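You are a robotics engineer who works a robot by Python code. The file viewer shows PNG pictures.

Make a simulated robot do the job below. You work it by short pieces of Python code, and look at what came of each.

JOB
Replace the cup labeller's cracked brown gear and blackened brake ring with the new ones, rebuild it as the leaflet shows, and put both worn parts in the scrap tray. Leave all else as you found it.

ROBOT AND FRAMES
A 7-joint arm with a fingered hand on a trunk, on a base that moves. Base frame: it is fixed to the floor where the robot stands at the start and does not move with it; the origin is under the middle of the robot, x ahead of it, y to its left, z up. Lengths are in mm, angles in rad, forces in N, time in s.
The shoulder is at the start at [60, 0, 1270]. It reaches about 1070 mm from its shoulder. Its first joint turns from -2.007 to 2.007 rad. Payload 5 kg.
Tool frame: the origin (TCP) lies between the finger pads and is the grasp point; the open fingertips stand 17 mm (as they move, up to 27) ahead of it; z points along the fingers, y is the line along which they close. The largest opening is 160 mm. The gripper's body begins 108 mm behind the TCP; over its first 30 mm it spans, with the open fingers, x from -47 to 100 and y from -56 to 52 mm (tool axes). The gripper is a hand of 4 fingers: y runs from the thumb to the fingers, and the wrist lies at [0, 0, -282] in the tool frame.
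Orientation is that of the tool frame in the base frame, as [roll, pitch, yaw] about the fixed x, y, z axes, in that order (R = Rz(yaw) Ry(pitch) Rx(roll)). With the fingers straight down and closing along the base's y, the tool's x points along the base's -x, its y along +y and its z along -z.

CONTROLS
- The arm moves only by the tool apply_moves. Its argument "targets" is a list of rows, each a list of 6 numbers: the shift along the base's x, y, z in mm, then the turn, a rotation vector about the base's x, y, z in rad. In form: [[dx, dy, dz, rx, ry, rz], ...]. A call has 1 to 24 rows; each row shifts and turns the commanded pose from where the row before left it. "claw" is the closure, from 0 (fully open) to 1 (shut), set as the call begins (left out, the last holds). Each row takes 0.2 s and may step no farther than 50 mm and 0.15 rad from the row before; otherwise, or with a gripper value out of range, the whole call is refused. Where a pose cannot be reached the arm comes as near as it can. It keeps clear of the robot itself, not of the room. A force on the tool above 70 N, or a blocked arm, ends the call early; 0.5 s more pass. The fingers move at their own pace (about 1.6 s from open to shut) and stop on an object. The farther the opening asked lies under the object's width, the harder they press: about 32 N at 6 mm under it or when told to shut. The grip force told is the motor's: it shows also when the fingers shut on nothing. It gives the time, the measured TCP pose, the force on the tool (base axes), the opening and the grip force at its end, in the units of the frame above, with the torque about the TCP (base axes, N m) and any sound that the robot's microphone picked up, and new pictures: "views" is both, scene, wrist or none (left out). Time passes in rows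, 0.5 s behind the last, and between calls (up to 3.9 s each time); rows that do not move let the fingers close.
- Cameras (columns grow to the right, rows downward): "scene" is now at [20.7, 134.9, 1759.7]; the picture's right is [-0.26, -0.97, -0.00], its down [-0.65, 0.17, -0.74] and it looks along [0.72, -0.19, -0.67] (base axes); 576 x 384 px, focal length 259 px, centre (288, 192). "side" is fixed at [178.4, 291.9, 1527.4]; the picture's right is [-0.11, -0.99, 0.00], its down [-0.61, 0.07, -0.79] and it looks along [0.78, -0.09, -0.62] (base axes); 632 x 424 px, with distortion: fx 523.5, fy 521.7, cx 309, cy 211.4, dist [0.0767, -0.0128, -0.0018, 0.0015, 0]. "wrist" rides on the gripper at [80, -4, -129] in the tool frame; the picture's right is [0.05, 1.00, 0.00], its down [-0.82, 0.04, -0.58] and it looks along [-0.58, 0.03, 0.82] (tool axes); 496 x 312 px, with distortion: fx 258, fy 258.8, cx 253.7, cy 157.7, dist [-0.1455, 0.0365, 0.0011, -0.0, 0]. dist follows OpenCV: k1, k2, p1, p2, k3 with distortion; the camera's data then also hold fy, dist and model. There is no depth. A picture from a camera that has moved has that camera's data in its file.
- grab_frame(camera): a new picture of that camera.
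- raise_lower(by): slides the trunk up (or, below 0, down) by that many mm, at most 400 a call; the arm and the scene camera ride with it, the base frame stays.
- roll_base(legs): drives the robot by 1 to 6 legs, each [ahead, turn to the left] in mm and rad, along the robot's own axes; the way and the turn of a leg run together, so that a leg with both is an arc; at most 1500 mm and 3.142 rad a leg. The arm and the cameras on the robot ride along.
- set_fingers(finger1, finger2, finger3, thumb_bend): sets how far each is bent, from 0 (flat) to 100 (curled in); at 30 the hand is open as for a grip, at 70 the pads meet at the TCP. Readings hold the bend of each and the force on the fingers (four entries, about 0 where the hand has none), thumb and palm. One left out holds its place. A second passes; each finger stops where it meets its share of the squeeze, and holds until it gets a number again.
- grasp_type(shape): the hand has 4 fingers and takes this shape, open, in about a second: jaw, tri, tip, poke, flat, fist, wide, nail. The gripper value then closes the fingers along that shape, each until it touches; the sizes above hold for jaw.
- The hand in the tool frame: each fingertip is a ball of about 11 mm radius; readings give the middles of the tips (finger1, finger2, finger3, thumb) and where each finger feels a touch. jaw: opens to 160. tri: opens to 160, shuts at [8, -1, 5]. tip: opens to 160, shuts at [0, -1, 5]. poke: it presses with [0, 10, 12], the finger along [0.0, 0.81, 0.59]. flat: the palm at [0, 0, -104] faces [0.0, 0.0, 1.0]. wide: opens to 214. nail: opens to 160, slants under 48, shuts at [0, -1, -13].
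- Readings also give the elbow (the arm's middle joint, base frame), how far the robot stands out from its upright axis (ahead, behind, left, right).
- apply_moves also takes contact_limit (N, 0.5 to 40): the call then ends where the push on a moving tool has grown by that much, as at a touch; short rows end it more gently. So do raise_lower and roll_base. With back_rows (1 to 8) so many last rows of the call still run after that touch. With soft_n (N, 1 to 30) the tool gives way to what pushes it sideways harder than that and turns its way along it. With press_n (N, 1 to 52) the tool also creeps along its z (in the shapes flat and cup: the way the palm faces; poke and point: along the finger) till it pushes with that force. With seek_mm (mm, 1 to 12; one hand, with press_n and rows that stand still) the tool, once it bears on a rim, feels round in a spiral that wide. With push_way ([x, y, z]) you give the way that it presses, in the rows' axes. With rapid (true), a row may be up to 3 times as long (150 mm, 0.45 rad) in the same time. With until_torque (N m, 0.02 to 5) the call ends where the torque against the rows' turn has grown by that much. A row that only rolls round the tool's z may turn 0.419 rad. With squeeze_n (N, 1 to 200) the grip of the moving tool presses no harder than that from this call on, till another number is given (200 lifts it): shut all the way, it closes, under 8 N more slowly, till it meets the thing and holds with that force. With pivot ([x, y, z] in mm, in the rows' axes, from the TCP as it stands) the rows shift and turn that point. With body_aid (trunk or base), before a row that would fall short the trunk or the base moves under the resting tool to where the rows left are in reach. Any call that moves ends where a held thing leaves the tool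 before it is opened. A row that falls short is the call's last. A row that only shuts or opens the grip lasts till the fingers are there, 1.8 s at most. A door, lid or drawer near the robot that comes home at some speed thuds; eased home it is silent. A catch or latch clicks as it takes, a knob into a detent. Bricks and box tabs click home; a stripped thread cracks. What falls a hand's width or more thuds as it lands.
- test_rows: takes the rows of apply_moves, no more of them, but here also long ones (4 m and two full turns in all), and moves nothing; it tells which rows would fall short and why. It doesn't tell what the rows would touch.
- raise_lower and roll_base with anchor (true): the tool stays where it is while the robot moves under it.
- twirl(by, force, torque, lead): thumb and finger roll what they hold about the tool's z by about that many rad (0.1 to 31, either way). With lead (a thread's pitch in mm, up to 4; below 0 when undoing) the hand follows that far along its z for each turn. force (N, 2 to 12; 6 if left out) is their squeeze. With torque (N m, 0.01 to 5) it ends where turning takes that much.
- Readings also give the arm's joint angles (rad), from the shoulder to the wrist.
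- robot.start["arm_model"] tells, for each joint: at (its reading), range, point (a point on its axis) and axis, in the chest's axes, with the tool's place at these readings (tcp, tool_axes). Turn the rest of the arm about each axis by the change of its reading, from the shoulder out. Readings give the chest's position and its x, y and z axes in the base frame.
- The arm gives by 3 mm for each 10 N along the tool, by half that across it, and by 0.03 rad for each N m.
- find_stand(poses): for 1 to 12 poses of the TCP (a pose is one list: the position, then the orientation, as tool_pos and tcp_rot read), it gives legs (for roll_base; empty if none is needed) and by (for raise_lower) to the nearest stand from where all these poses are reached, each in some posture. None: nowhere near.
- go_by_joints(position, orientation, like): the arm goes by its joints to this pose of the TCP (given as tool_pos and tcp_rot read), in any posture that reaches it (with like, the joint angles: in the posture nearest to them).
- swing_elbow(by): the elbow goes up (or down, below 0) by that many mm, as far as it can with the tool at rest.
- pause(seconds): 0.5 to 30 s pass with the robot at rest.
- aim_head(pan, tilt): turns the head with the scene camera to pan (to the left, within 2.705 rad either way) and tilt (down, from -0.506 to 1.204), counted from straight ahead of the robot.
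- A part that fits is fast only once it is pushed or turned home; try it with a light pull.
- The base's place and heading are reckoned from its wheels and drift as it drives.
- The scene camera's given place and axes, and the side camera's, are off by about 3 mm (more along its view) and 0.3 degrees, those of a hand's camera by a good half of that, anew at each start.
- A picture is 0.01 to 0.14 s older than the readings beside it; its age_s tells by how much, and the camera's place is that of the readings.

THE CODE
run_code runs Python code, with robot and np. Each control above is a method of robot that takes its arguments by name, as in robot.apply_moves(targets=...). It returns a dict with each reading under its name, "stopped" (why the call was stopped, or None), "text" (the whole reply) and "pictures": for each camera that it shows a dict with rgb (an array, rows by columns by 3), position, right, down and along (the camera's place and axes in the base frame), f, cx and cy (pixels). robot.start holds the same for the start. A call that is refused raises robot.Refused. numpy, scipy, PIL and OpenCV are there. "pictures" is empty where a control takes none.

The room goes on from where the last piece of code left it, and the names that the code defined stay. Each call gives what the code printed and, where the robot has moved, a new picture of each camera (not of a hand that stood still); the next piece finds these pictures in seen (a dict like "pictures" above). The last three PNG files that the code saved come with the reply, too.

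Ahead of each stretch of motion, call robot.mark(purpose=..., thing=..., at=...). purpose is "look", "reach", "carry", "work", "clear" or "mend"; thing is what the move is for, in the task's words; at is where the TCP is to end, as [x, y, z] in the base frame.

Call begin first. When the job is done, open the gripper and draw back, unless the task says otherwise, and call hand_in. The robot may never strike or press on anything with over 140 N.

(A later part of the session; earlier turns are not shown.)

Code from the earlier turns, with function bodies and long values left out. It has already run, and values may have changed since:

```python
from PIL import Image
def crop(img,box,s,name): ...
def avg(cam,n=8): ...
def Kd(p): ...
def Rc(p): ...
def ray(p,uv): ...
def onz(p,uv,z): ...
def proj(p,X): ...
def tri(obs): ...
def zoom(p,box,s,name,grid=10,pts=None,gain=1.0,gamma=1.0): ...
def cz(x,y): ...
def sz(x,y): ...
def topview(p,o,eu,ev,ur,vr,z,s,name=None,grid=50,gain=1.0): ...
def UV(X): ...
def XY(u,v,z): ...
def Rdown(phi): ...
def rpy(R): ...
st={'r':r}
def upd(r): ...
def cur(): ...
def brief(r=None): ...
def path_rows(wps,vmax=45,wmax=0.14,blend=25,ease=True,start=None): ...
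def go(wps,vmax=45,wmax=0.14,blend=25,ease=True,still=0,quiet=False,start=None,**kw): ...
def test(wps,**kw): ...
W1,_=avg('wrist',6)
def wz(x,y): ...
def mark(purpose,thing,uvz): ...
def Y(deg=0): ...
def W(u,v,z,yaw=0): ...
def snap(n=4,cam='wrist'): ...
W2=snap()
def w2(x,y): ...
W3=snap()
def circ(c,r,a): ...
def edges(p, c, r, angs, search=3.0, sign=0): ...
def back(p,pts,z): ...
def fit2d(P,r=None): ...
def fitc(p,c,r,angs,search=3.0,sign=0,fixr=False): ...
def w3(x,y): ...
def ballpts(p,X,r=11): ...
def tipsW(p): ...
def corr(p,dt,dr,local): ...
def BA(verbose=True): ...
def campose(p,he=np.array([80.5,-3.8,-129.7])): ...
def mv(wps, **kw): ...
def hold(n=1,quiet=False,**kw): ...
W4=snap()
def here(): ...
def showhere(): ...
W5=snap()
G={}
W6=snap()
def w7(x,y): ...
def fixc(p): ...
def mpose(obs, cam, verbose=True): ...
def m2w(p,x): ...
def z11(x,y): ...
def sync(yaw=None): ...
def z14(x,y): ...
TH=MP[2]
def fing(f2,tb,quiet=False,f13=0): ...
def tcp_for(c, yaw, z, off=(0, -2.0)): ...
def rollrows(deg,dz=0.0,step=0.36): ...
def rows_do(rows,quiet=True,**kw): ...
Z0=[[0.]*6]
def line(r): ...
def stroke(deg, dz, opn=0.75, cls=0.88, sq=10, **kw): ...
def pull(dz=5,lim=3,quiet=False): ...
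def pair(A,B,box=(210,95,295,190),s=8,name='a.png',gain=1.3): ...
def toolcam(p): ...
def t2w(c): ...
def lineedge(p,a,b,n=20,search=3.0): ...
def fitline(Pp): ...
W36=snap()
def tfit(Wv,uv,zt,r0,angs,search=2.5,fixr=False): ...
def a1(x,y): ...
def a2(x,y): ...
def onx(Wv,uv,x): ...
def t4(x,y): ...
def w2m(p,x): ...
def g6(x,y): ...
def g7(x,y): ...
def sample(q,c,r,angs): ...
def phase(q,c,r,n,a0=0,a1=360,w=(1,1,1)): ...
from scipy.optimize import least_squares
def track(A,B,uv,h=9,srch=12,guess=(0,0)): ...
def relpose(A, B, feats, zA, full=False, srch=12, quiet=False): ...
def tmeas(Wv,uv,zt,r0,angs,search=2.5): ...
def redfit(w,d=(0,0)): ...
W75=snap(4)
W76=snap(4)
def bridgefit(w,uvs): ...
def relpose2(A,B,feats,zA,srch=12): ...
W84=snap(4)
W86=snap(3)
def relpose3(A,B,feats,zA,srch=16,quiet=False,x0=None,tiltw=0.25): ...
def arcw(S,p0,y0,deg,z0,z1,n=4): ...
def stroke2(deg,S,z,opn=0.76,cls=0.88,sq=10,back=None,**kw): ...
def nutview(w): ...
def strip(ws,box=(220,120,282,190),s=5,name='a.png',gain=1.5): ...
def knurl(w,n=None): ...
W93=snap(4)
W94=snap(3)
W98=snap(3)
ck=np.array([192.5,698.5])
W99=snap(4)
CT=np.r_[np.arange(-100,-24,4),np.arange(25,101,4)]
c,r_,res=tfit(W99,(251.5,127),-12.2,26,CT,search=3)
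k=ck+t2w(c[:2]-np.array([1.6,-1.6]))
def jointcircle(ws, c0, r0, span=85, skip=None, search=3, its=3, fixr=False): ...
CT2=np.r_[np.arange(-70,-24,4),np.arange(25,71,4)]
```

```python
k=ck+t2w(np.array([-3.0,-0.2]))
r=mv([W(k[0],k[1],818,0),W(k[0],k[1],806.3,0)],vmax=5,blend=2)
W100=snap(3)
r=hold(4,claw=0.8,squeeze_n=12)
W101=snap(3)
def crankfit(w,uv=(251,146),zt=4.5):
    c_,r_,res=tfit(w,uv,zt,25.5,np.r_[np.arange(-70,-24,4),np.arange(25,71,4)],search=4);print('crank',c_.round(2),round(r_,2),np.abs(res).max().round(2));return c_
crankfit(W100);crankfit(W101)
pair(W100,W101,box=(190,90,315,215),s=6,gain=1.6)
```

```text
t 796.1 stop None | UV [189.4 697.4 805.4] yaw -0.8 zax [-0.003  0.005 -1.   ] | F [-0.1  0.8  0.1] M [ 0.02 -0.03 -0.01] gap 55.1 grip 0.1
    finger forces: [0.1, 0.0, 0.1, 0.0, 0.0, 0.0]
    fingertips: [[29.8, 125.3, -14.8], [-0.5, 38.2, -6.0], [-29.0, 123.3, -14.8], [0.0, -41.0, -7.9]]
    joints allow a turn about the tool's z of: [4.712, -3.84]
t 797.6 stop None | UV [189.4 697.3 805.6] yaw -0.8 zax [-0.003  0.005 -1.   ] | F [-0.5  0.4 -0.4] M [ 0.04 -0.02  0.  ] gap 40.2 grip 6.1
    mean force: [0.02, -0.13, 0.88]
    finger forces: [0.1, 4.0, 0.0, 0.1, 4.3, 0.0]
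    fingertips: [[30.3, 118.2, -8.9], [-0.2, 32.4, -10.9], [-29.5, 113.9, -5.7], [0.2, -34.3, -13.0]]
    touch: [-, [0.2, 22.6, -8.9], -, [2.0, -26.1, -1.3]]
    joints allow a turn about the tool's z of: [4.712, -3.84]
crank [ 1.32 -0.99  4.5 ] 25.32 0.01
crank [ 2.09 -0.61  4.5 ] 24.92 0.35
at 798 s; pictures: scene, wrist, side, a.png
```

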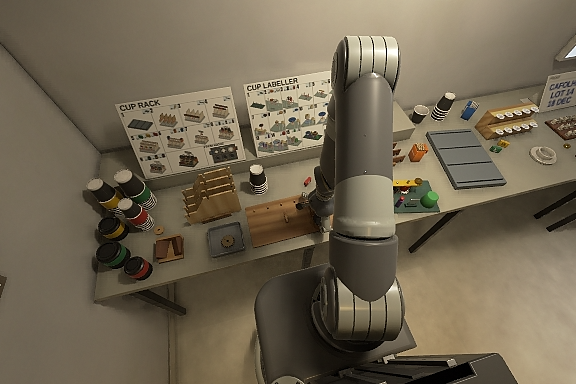

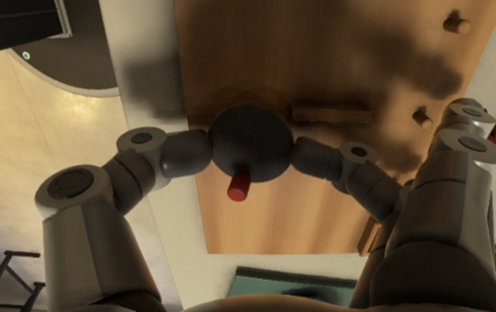

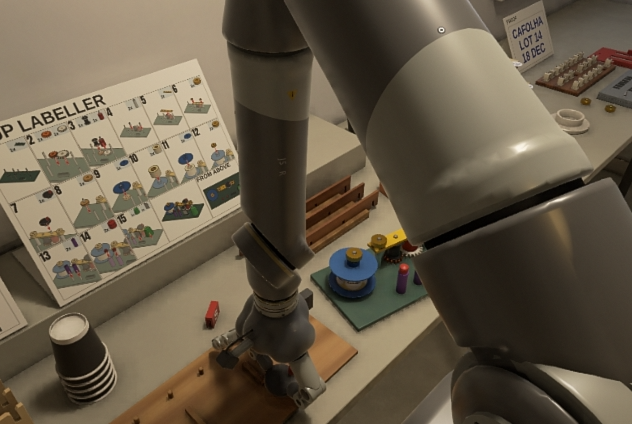

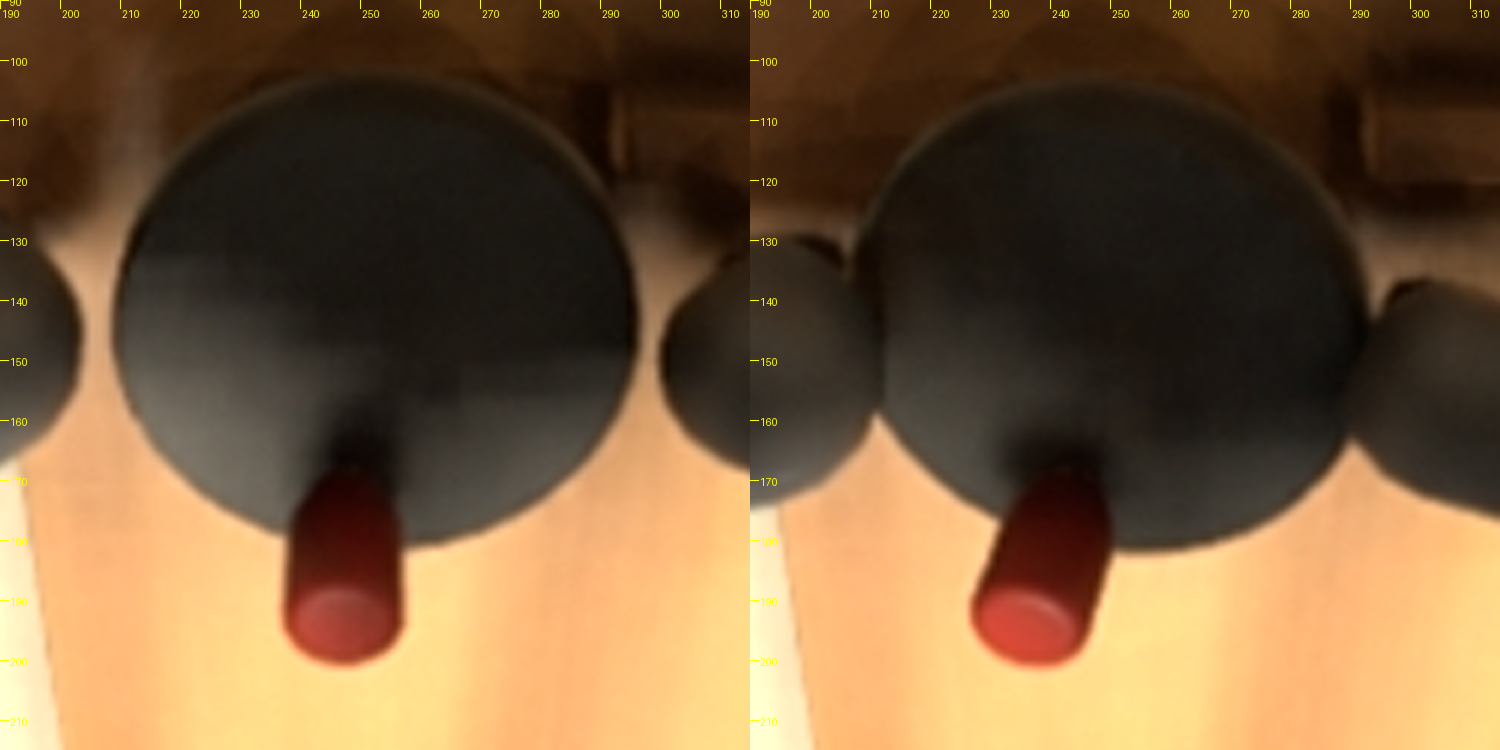

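```python
mark('mend','crank',(k[0],k[1],808))
r=rows_do(Z0+[[0,0,2.5,0,0,0],[0,0,2.5,0,0,0]],claw=0.675,quiet=False)
W102=snap(3)
c=crankfit(W102,(251.5,141),-0.3)
pair(W100,W102,box=(190,90,315,215),s=6,gain=1.6)
```

```text
t 799.3 stop None | UV [189.2 696.4 811.2] yaw -0.8 zax [-0.003  0.005 -1.   ] | F [ 0.2 -0.1  0.5] M [0.01 0.02 0.02] gap 52.2 grip 0.1
    finger forces: [0.0, 0.0, 0.0, 0.0, 0.0, 0.1]
    fingertips: [[30.0, 124.2, -13.0], [-0.3, 37.1, -8.3], [-29.8, 121.5, -11.3], [0.3, -38.6, -10.6]]
    joints allow a turn about the tool's z of: [4.712, -3.84]
crank [-0.09  0.4  -0.3 ] 25.45 0.07
at 799 s; pictures: scene, wrist, side, a.png
```

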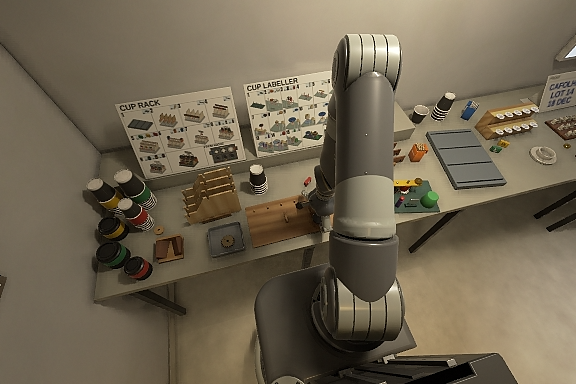

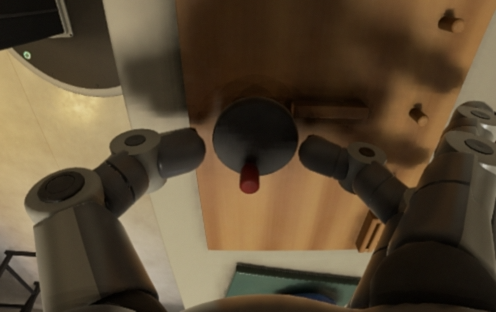

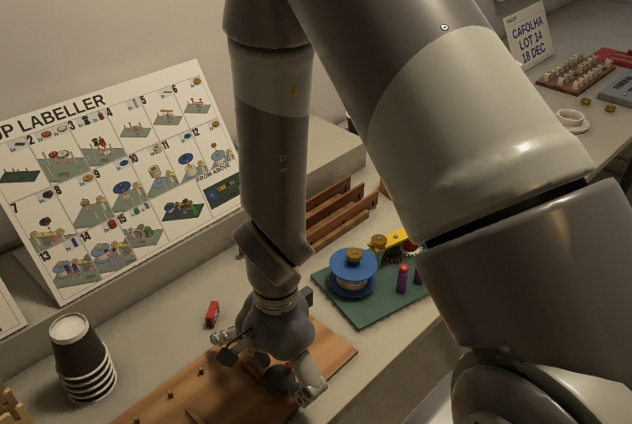

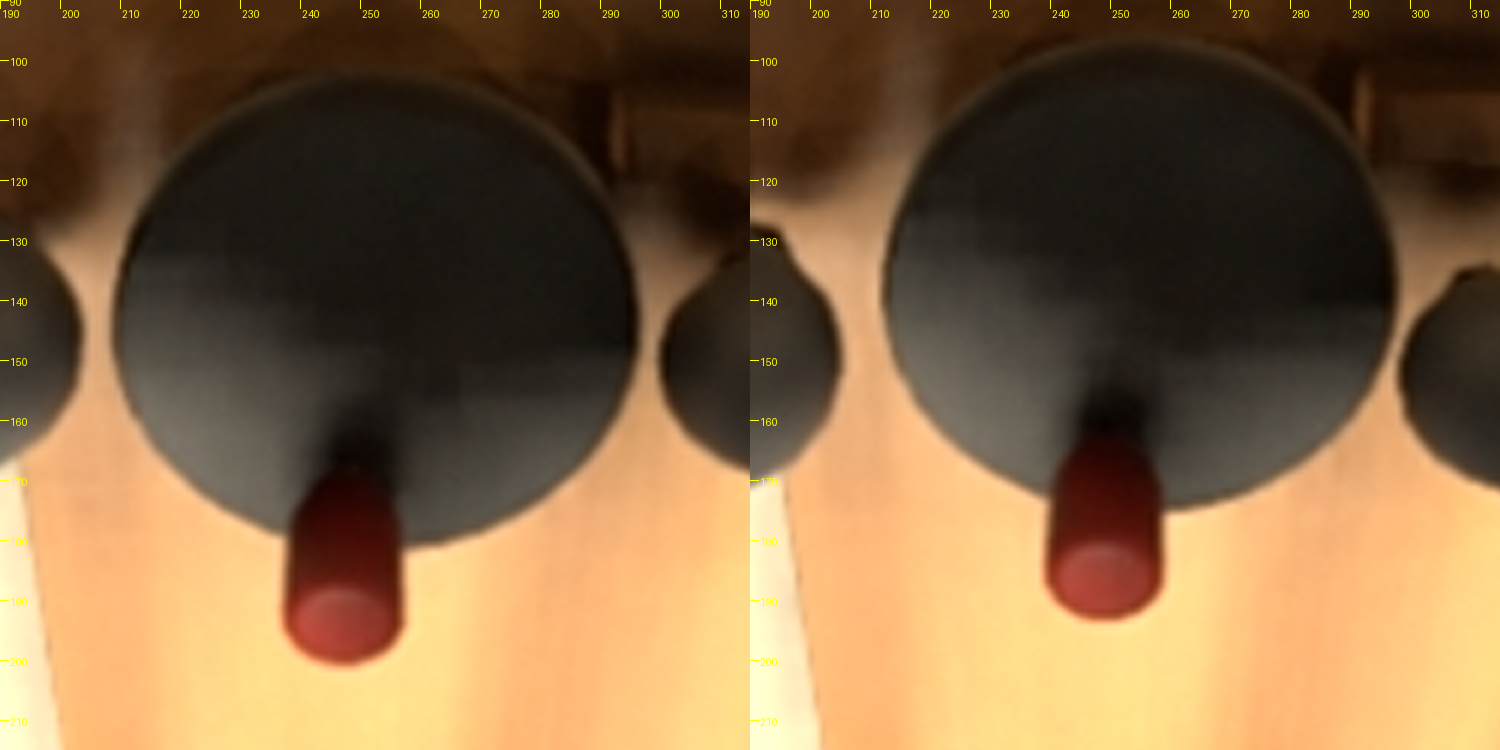

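```python
k2=k+t2w(np.array([-1.2,1.8]))
r=mv([W(k2[0],k2[1],811.3,0),W(k2[0],k2[1],808.6,0)],vmax=1.5,blend=0,ease=False,claw=0.70)
W103=snap(3);crankfit(W103,(251.5,143),2)
r=hold(4,claw=0.8,squeeze_n=12)
W104=snap(3);crankfit(W104,(251.5,143),2)
pair(W103,W104,box=(190,90,315,215),s=6,gain=1.6)
```

```text
t 800.6 stop None | UV [190.4 700.7 809.4] yaw -0.8 zax [-0.003  0.005 -1.   ] | F [-0.1 -0.2  0. ] M [-0.02 -0.01  0.01] gap 48.8 grip 0.0
    finger forces: [0.1, 0.0, 0.0, 0.0, 0.0, 0.0]
    fingertips: [[30.0, 124.2, -13.0], [-0.5, 34.9, -11.6], [-29.8, 123.4, -15.3], [-0.5, -37.1, -13.4]]
    joints allow a turn about the tool's z of: [4.712, -3.84]
crank [ 0.88 -2.9   2.  ] 25.39 0.06
t 802.5 stop None | UV [189.2 700.  809.2] yaw -0.8 zax [-0.003  0.005 -1.   ] | F [-0.1 -0.8  1.5] M [-0.    0.03 -0.01] gap 38.7 grip 12.3
    mean force: [-0.46, -0.34, 1.05]
    finger forces: [0.1, 10.3, 0.0, 0.0, 11.1, 0.1]
    fingertips: [[30.2, 96.6, 3.0], [0.3, 31.0, -11.4], [-29.8, 106.6, 0.8], [0.3, -33.0, -13.7]]
    touch: [-, [0.3, 25.1, -1.3], -, [-1.5, -24.7, -1.1]]
    joints allow a turn about the tool's z of: [4.712, -3.84]
crank [ 1.34 -1.26  2.  ] 24.56 0.09
at 803 s; pictures: scene, wrist, side, a.png
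```

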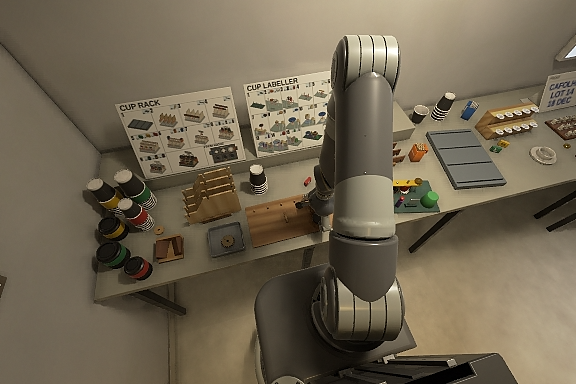

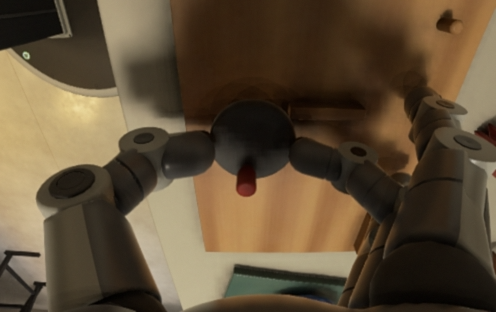

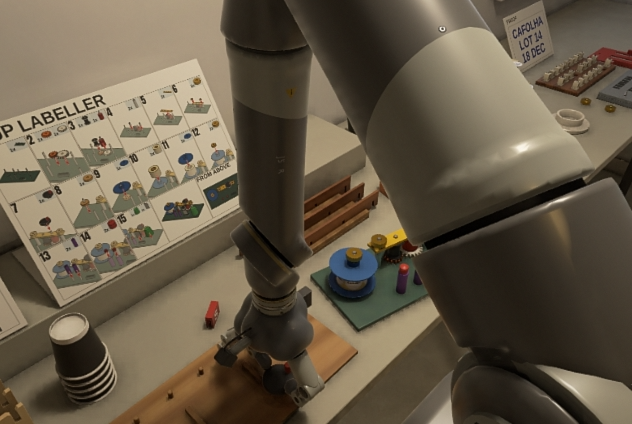

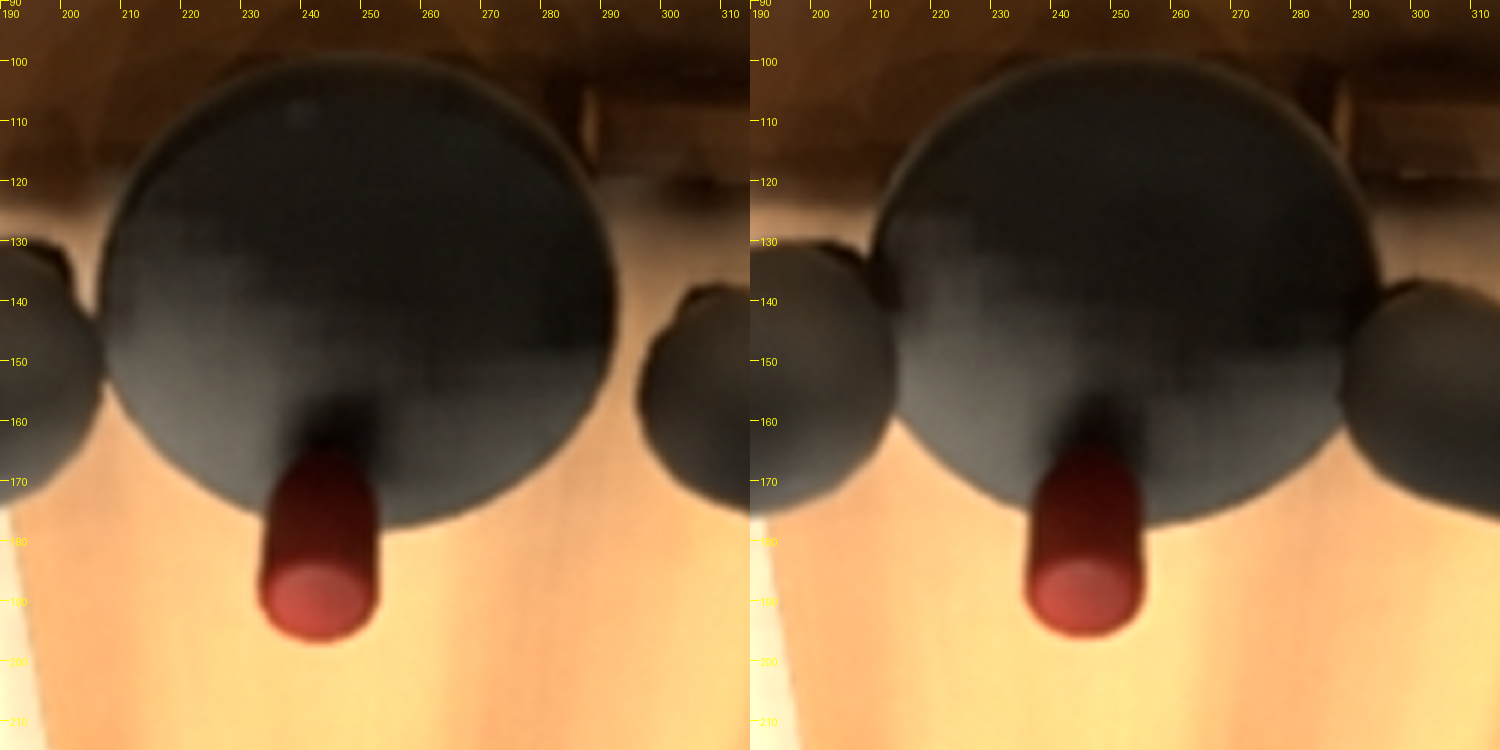

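```python
mark('carry','crank',(592,747,871))
r=mv([W(k2[0],k2[1],823,0)],vmax=4)
W105=snap(3);crankfit(W105,(251.5,143),2)
pair(W104,W105,box=(190,90,315,215),s=6,gain=1.6)
```

```text
t 803.9 stop None | UV [189.  700.7 824. ] yaw -0.8 zax [-0.002  0.006 -1.   ] | F [ 0.  -0.6  0.3] M [-0.    0.01  0.01] gap 38.4 grip 11.6
    finger forces: [0.0, 10.3, 0.1, 0.0, 10.4, 0.0]
    fingertips: [[29.7, 95.4, 4.7], [0.3, 31.0, -11.4], [-29.2, 107.3, 0.1], [0.3, -33.0, -13.7]]
    touch: [-, [0.2, 24.6, -1.3], -, [-1.2, -24.3, -0.8]]
    joints allow a turn about the tool's z of: [4.712, -3.84]
crank [ 1.22 -1.16  2.  ] 24.52 0.11
at 804 s; pictures: scene, wrist, side, a.png
```

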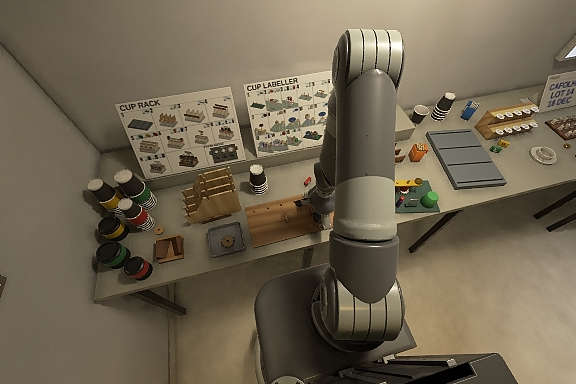

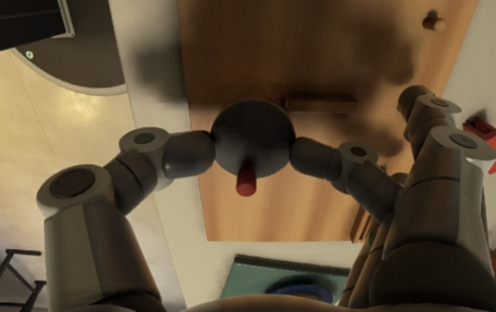

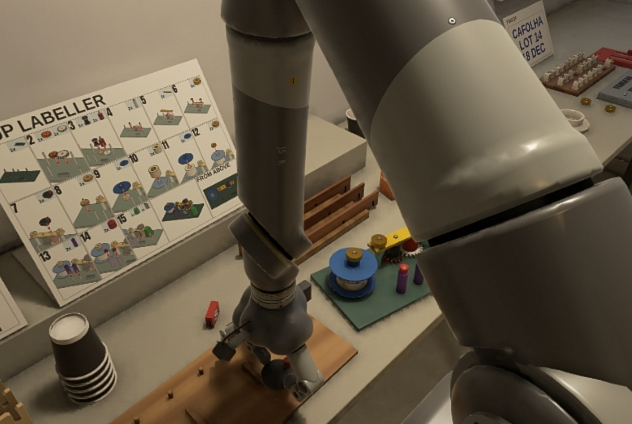

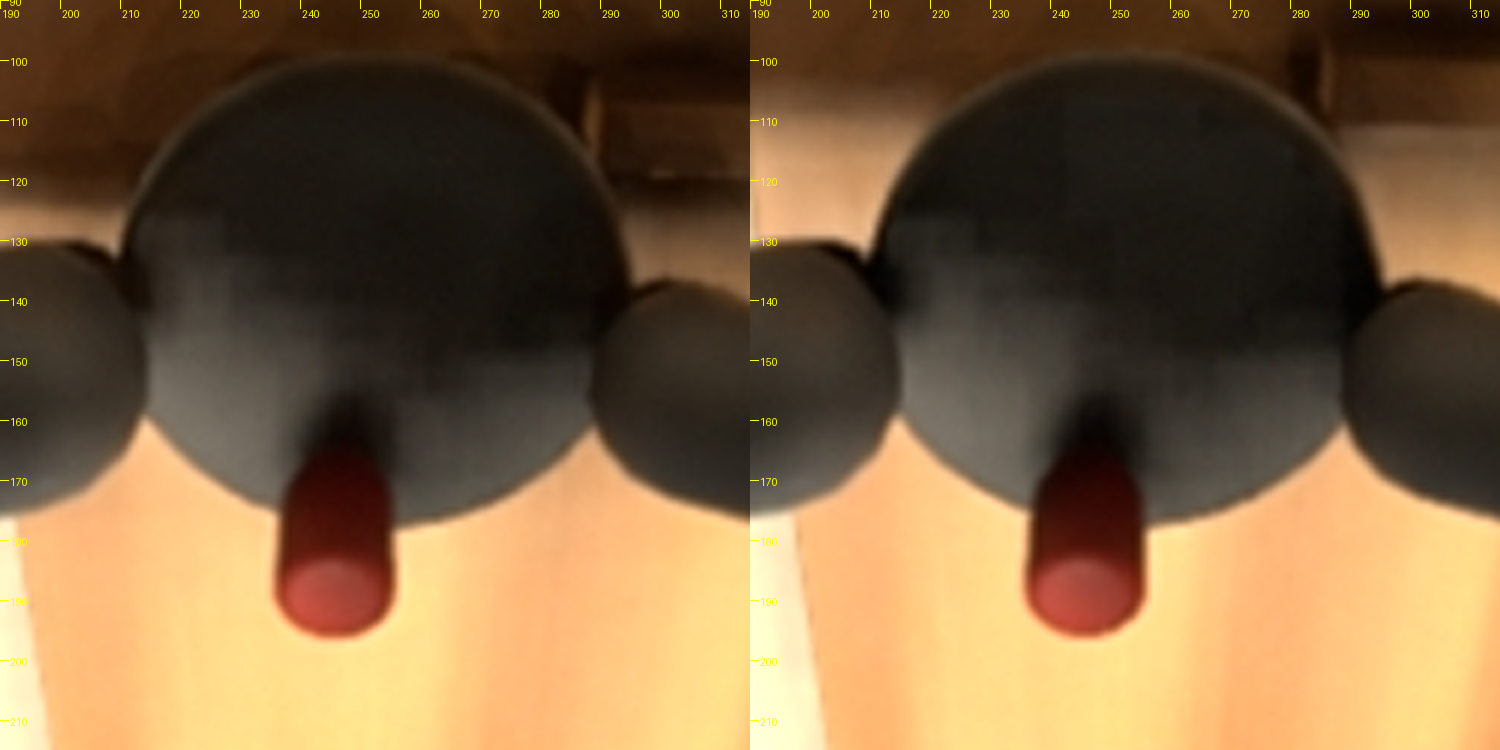

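```python
cK=np.array([592.6,746.8])
r=mv([W(k2[0]+3,k2[1],916,0),W(cK[0],cK[1],916,TH),W(cK[0],cK[1],890,TH)],vmax=34,blend=22)
showhere()
W106=snap(5);crankfit(W106,(251.5,143),2)
a=zoom(W5,(0,0,496,312),1.6,None,grid=50,gain=1.3);b_=zoom(W106,(0,0,496,312),1.6,None,grid=50,gain=1.3)
im=Image.new('RGB',(a.width*2,a.height));im.paste(a,(0,0));im.paste(b_,(a.width,0));im.save('b.png')
pair(W5,W106,box=(190,20,315,225),s=5.5,gain=1.6)
```

```text
t 807.8 stop None | UV [594.1 745.7 889.6] yaw -13.6 zax [ 0.001  0.002 -1.   ] | F [ 0.   0.2 -0.7] M [ 0.01 -0.02 -0.01] gap 38.4 grip 12.4
    finger forces: [0.0, 10.0, 0.0, 0.1, 10.1, 0.0]
    fingertips: [[29.7, 95.4, 4.7], [0.3, 31.0, -11.4], [-29.2, 107.3, 0.1], [0.3, -33.0, -13.7]]
    touch: [-, [1.1, 25.2, -1.5], -, [-0.2, -24.9, -0.3]]
    joints allow a turn about the tool's z of: [4.712, -2.443]
true UV [596.16 744.92 889.27] yaw -13.74 zax [-0.0023  0.0029 -1.    ]
crank [ 1.15 -0.93  2.  ] 24.16 0.11
at 808 s; pictures: scene, wrist, side, b.png, a.png
```

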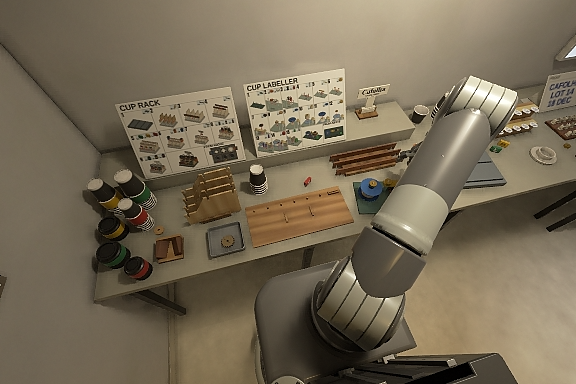

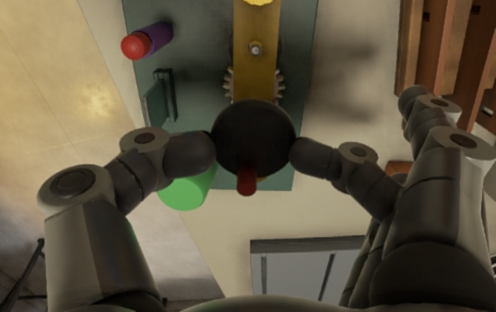

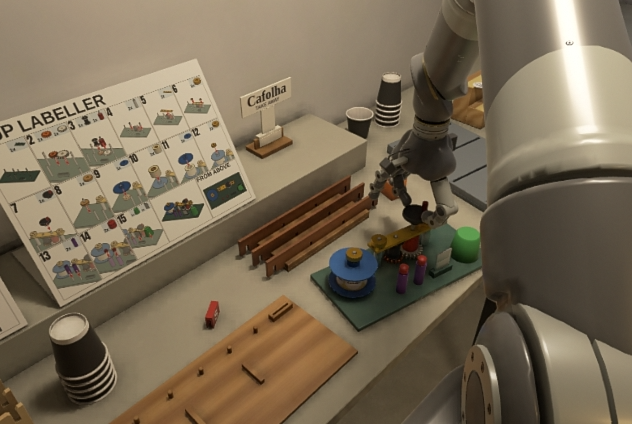

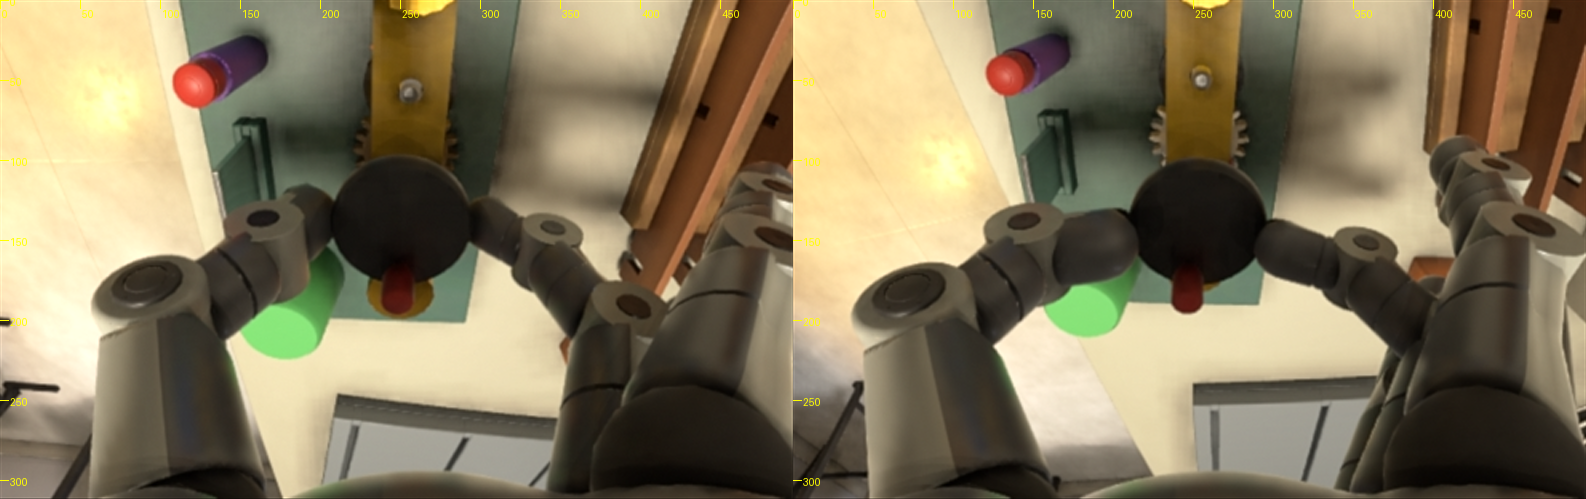

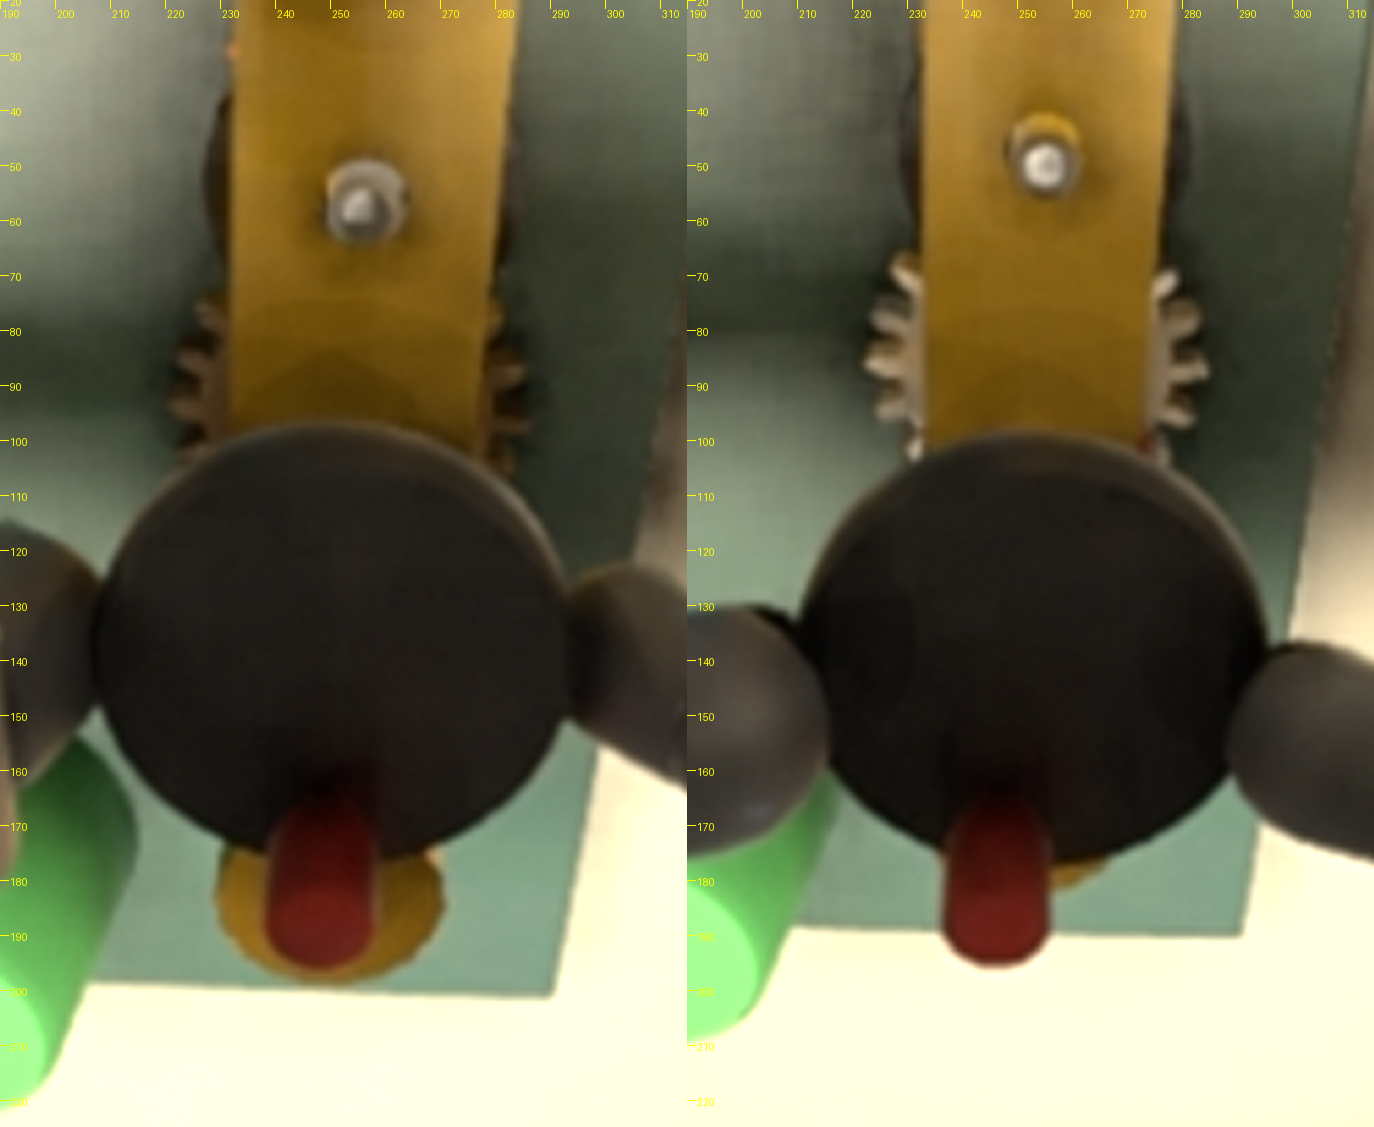

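```python
F5=[(256,57.5,849,9),(122,52,854,17),(157,76,797,9),(290,201,792,9),(134,109,847,6),(172,213,845,10),(165,100,797,7)]
T=relpose3(W5,W106,F5,871,x0=[-3,0,-19,0,0,0])
def crank2(w,uv,zt):
    a,r1,_=tfit(w,uv,zt,25.3,np.r_[np.arange(-62,-28,3),np.arange(28,62,3)],search=3,fixr=True)
    b,r2,_=tfit(w,(uv[0],uv[1]-6),zt-8,25.3,np.arange(115,246,4),search=3,fixr=True)
    return a.round(2),b.round(2)
a5,b5=crank2(W5,(250.5,141),1.5);a6,b6=crank2(W106,(253,142),1.8);print(a5,b5,a6,b6)
print('shaft axis now',T(np.r_[a5[:2],-8]).round(2),T(np.r_[b5[:2],-8]).round(2))
q=toolcam(W106);ax=UV(onz(q,(255,49.7),849-889.6));print('axle',ax.round(2))
# from the view over stud B: shaft against the line axle-B
v=np.array([-24.98,31.95])-np.array([-51.76,65.95]);e=np.array([0.46,-1.07])-np.array([-76.55,99.4]);e/=np.linalg.norm(e);print(v@e,e[0]*v[1]-e[1]*v[0])
q=toolcam(W98);zz=847.8
P_={n:UV(onz(q,uv,z-zz)) for n,uv,z in (('axle',(118.3,53.5),849),('shaft',(183.3,115),863),('B',(250.5,158.8),862.4),('A',(16.5,13),862.4))}
v=(P_['shaft']-P_['axle'])[:2];e=(P_['B']-P_['A'])[:2];print(np.linalg.norm(e));e/=np.linalg.norm(e);print(v@e,e[0]*v[1]-e[1]*v[0])
```

```text
shift [ -0.61  -0.07 -17.1 ] rot [ 3.6 -0.7 13.9] res [0.8 0.5 0.2 0.1 4.8 0.4 0.5] score [0.63 0.97 0.96 0.99 0.9  0.99 0.96]
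[-0.09 -2.02  1.5 ] [-0.79 -1.56 -6.5 ] [-0.25 -0.95  1.8 ] [ 0.52 -0.32 -6.2 ]
shaft axis now [ -0.67  -2.06 -25.1 ] [ -1.37  -1.61 -25.1 ]
axle [-44.1   -1.77 -40.6 ]
43.276352444146546 0.5707180827793721
127.71570475532911
43.19576546111383 -2.201121584913519
at 808 s; pictures: none, as the robot has not moved
```

```python
e1=cK+t2w(np.array([-1.0,-0.9]))
r=mv([W(e1[0],e1[1],888.3,TH)],vmax=1.5,quiet=True)
W107=snap(4);T=relpose3(W5,W107,F5,871,x0=[0,0,-17,0,0,14]);print('shaft axis now',T([-0.45,-1.8,-8]).round(2), crank2(W107,(253,142),1.8))
```

```text
shift [  0.43  -0.12 -16.44] rot [ 0.1 -0.2 13.3] res [0.3 0.3 0.3 0.2 4.6 1.  0.4] score [0.76 0.97 0.96 1.   0.89 0.99 0.98]
shaft axis now [ 1.000e-02 -1.930e+00 -2.444e+01] (array([-0.26, -0.97,  1.8 ]), array([ 1.03, -0.97, -6.2 ]))
at 808 s; pictures: scene, wrist, side
```

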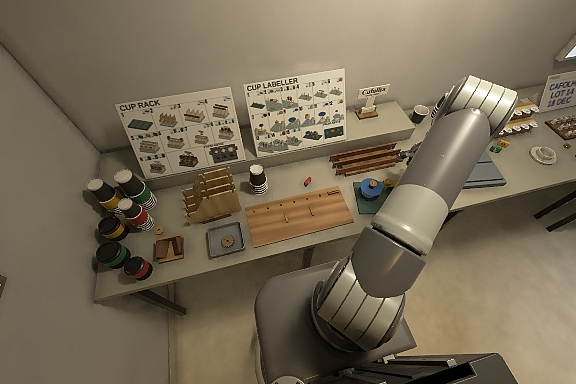

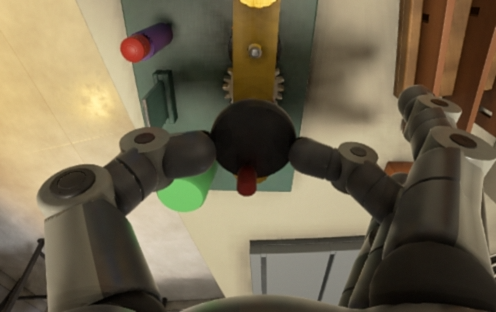

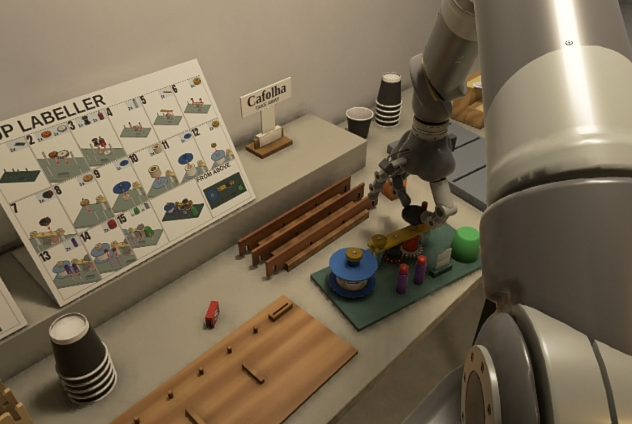

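```python
e2=e1+t2w(np.array([0,-0.5]))
r=mv([W(e2[0],e2[1],886.8,TH),W(e2[0],e2[1],869,TH)],vmax=1.8,contact_limit=3.5,ease=False,blend=0)
W108=snap(4);T=relpose3(W5,W108,F5,871,x0=[0,-1,871-cur()[0][2],0,0,14]);print('shaft axis now',T([-0.45,-1.8,-8]).round(2), crank2(W108,(253,142),1.8))
pair(W107,W108,box=(190,20,315,225),s=5.5,gain=1.6)
```

```text
t 809.8 stop stopped in row 4: the force on the tool changed by as much as was asked; the commanded pose now lies on the row's line, as far along as the tool got | UV [592.2 745.7 885.2] yaw -13.7 zax [ 0.002  0.003 -1.   ] | F [-0.2  0.9  0.7] M [-0.   -0.02  0.02] gap 38.4 grip 12.1
    finger forces: [0.0, 10.2, 0.1, 0.0, 10.0, 0.1]
    fingertips: [[29.7, 95.4, 4.7], [0.3, 31.0, -11.4], [-29.2, 107.3, 0.1], [0.3, -33.0, -13.7]]
    touch: [-, [0.6, 25.1, -0.9], -, [0.0, -23.7, -1.3]]
    joints allow a turn about the tool's z of: [4.712, -2.443]
    stopped in row 4: the force on the tool changed by as much as was asked; the commanded pose now lies on the row's line, as far along as the tool got
shift [  0.77  -1.12 -14.73] rot [ 10.8 -11.   18.2] res [3.2 0.3 0.1 0.4 1.7 0.5 0.7] score [0.7  0.97 0.96 0.99 0.92 0.99 0.97]
shaft axis now [  0.44  -2.84 -22.75] (array([-0.31, -0.94,  1.8 ]), array([ 0.89, -0.78, -6.2 ]))
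at 810 s; pictures: scene, wrist, side, a.png
```

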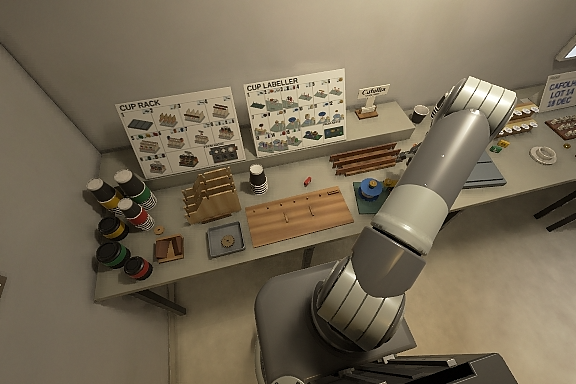

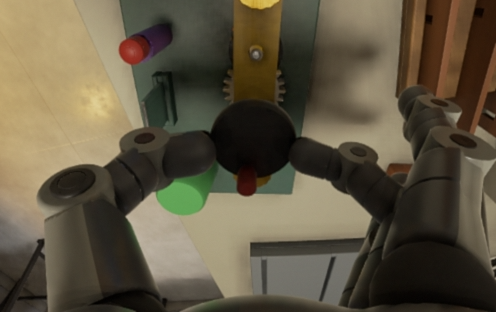

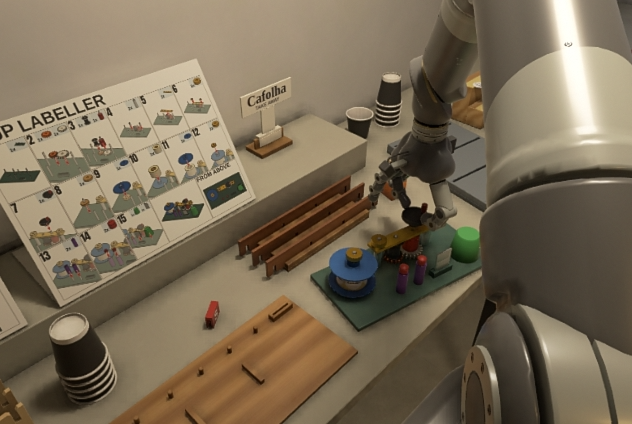

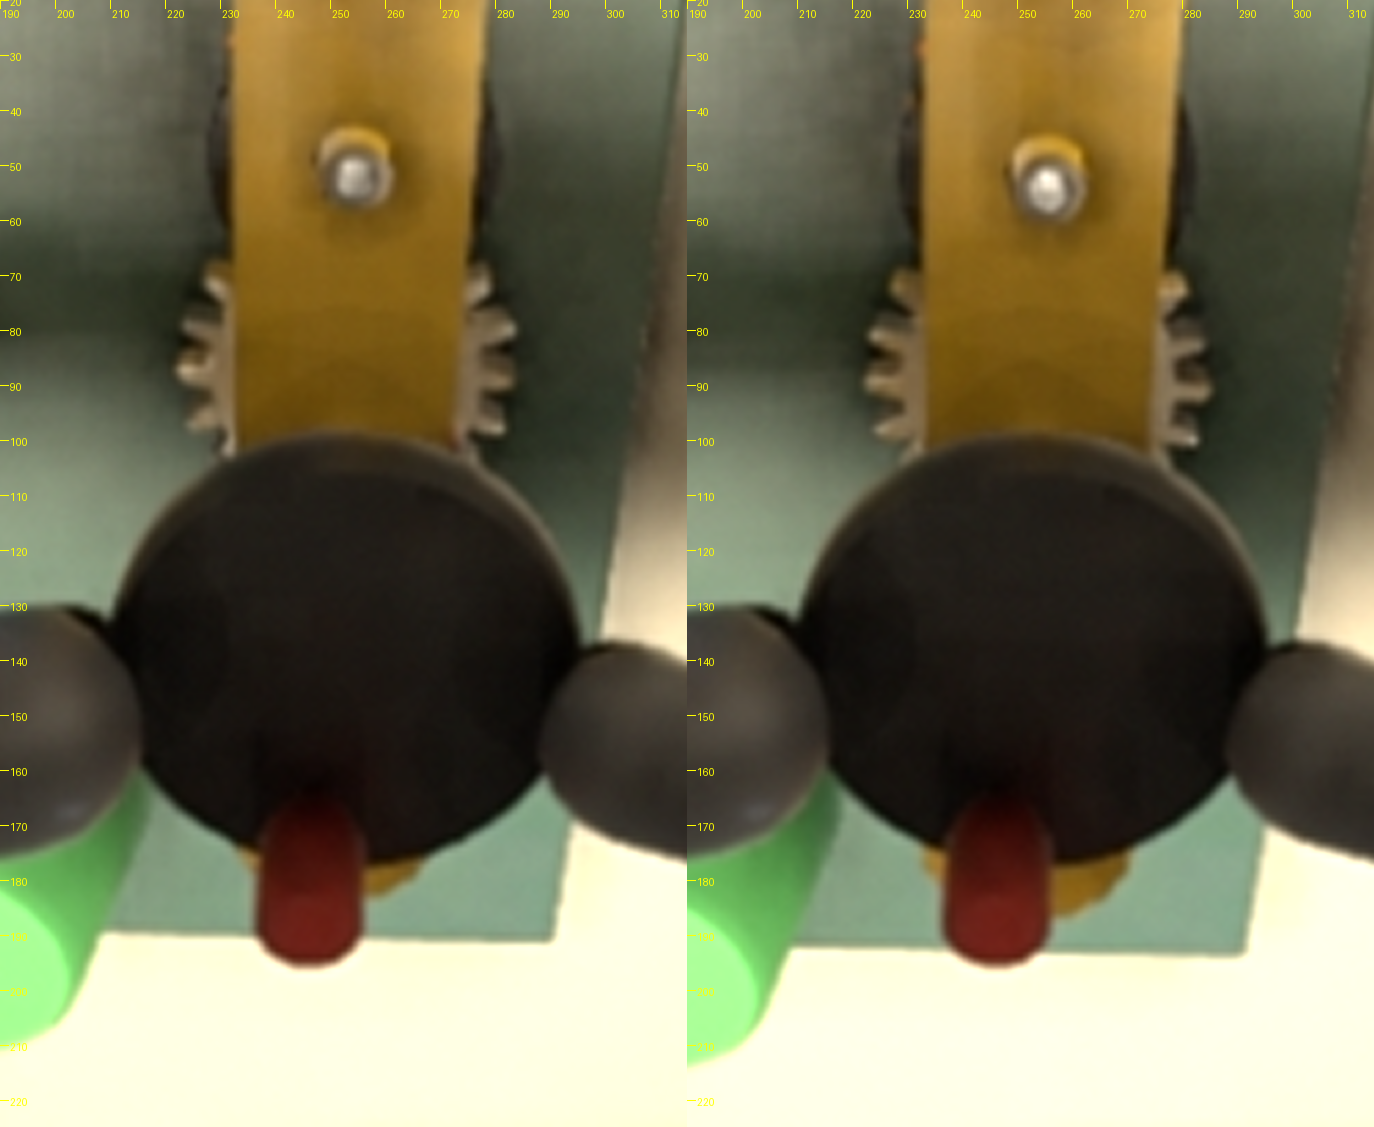

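```python
F5=[f for f in F5 if f[0]!=134]
st['cmd']=(XY(e2[0],e2[1],885),Y(TH))
mark('work','crank',(e2[0],e2[1],871))
r=mv([W(e2[0],e2[1],869,TH)],vmax=1.5,contact_limit=6,ease=False,blend=0)
W109=snap(4);T=relpose3(W5,W109,F5,871,x0=[0,0,871-cur()[0][2],0,0,14]);print('shaft axis now',T([-0.45,-1.8,-8]).round(2), crank2(W109,(253,142),1.8))
pair(W108,W109,box=(190,20,315,225),s=5.5,gain=1.6)
```

```text
t 812.7 stop stopped in row 11: the force on the tool changed by as much as was asked; the commanded pose now lies on the row's line, as far along as the tool got | UV [593.2 746.1 872.6] yaw -13.7 zax [ 0.002  0.003 -1.   ] | F [-1.1  0.7  1.3] M [-0.03  0.03  0.01] gap 38.4 grip 12.4
    finger forces: [0.0, 10.5, 0.0, 0.0, 10.8, 0.0]
    fingertips: [[29.7, 95.4, 4.7], [0.3, 31.0, -11.4], [-29.2, 107.3, 0.1], [0.3, -33.0, -13.7]]
    touch: [-, [-0.7, 24.9, -1.0], -, [-0.3, -23.6, -0.7]]
    joints allow a turn about the tool's z of: [4.712, -2.443]
    heard: snap
    stopped in row 11: the force on the tool changed by as much as was asked; the commanded pose now lies on the row's line, as far along as the tool got
shift [ 0.78  0.16 -1.31] rot [-0.4 -6.1 17.4] res [0.2 0.1 0.1 0.1 0.2 0.9] score [0.85 0.98 0.96 1.   0.99 0.93]
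shaft axis now [ 0.41 -1.65 -9.31] (array([-0.3 , -0.92,  1.8 ]), array([ 0.05, -0.37, -6.2 ]))
at 813 s; pictures: scene, wrist, side, a.png
```

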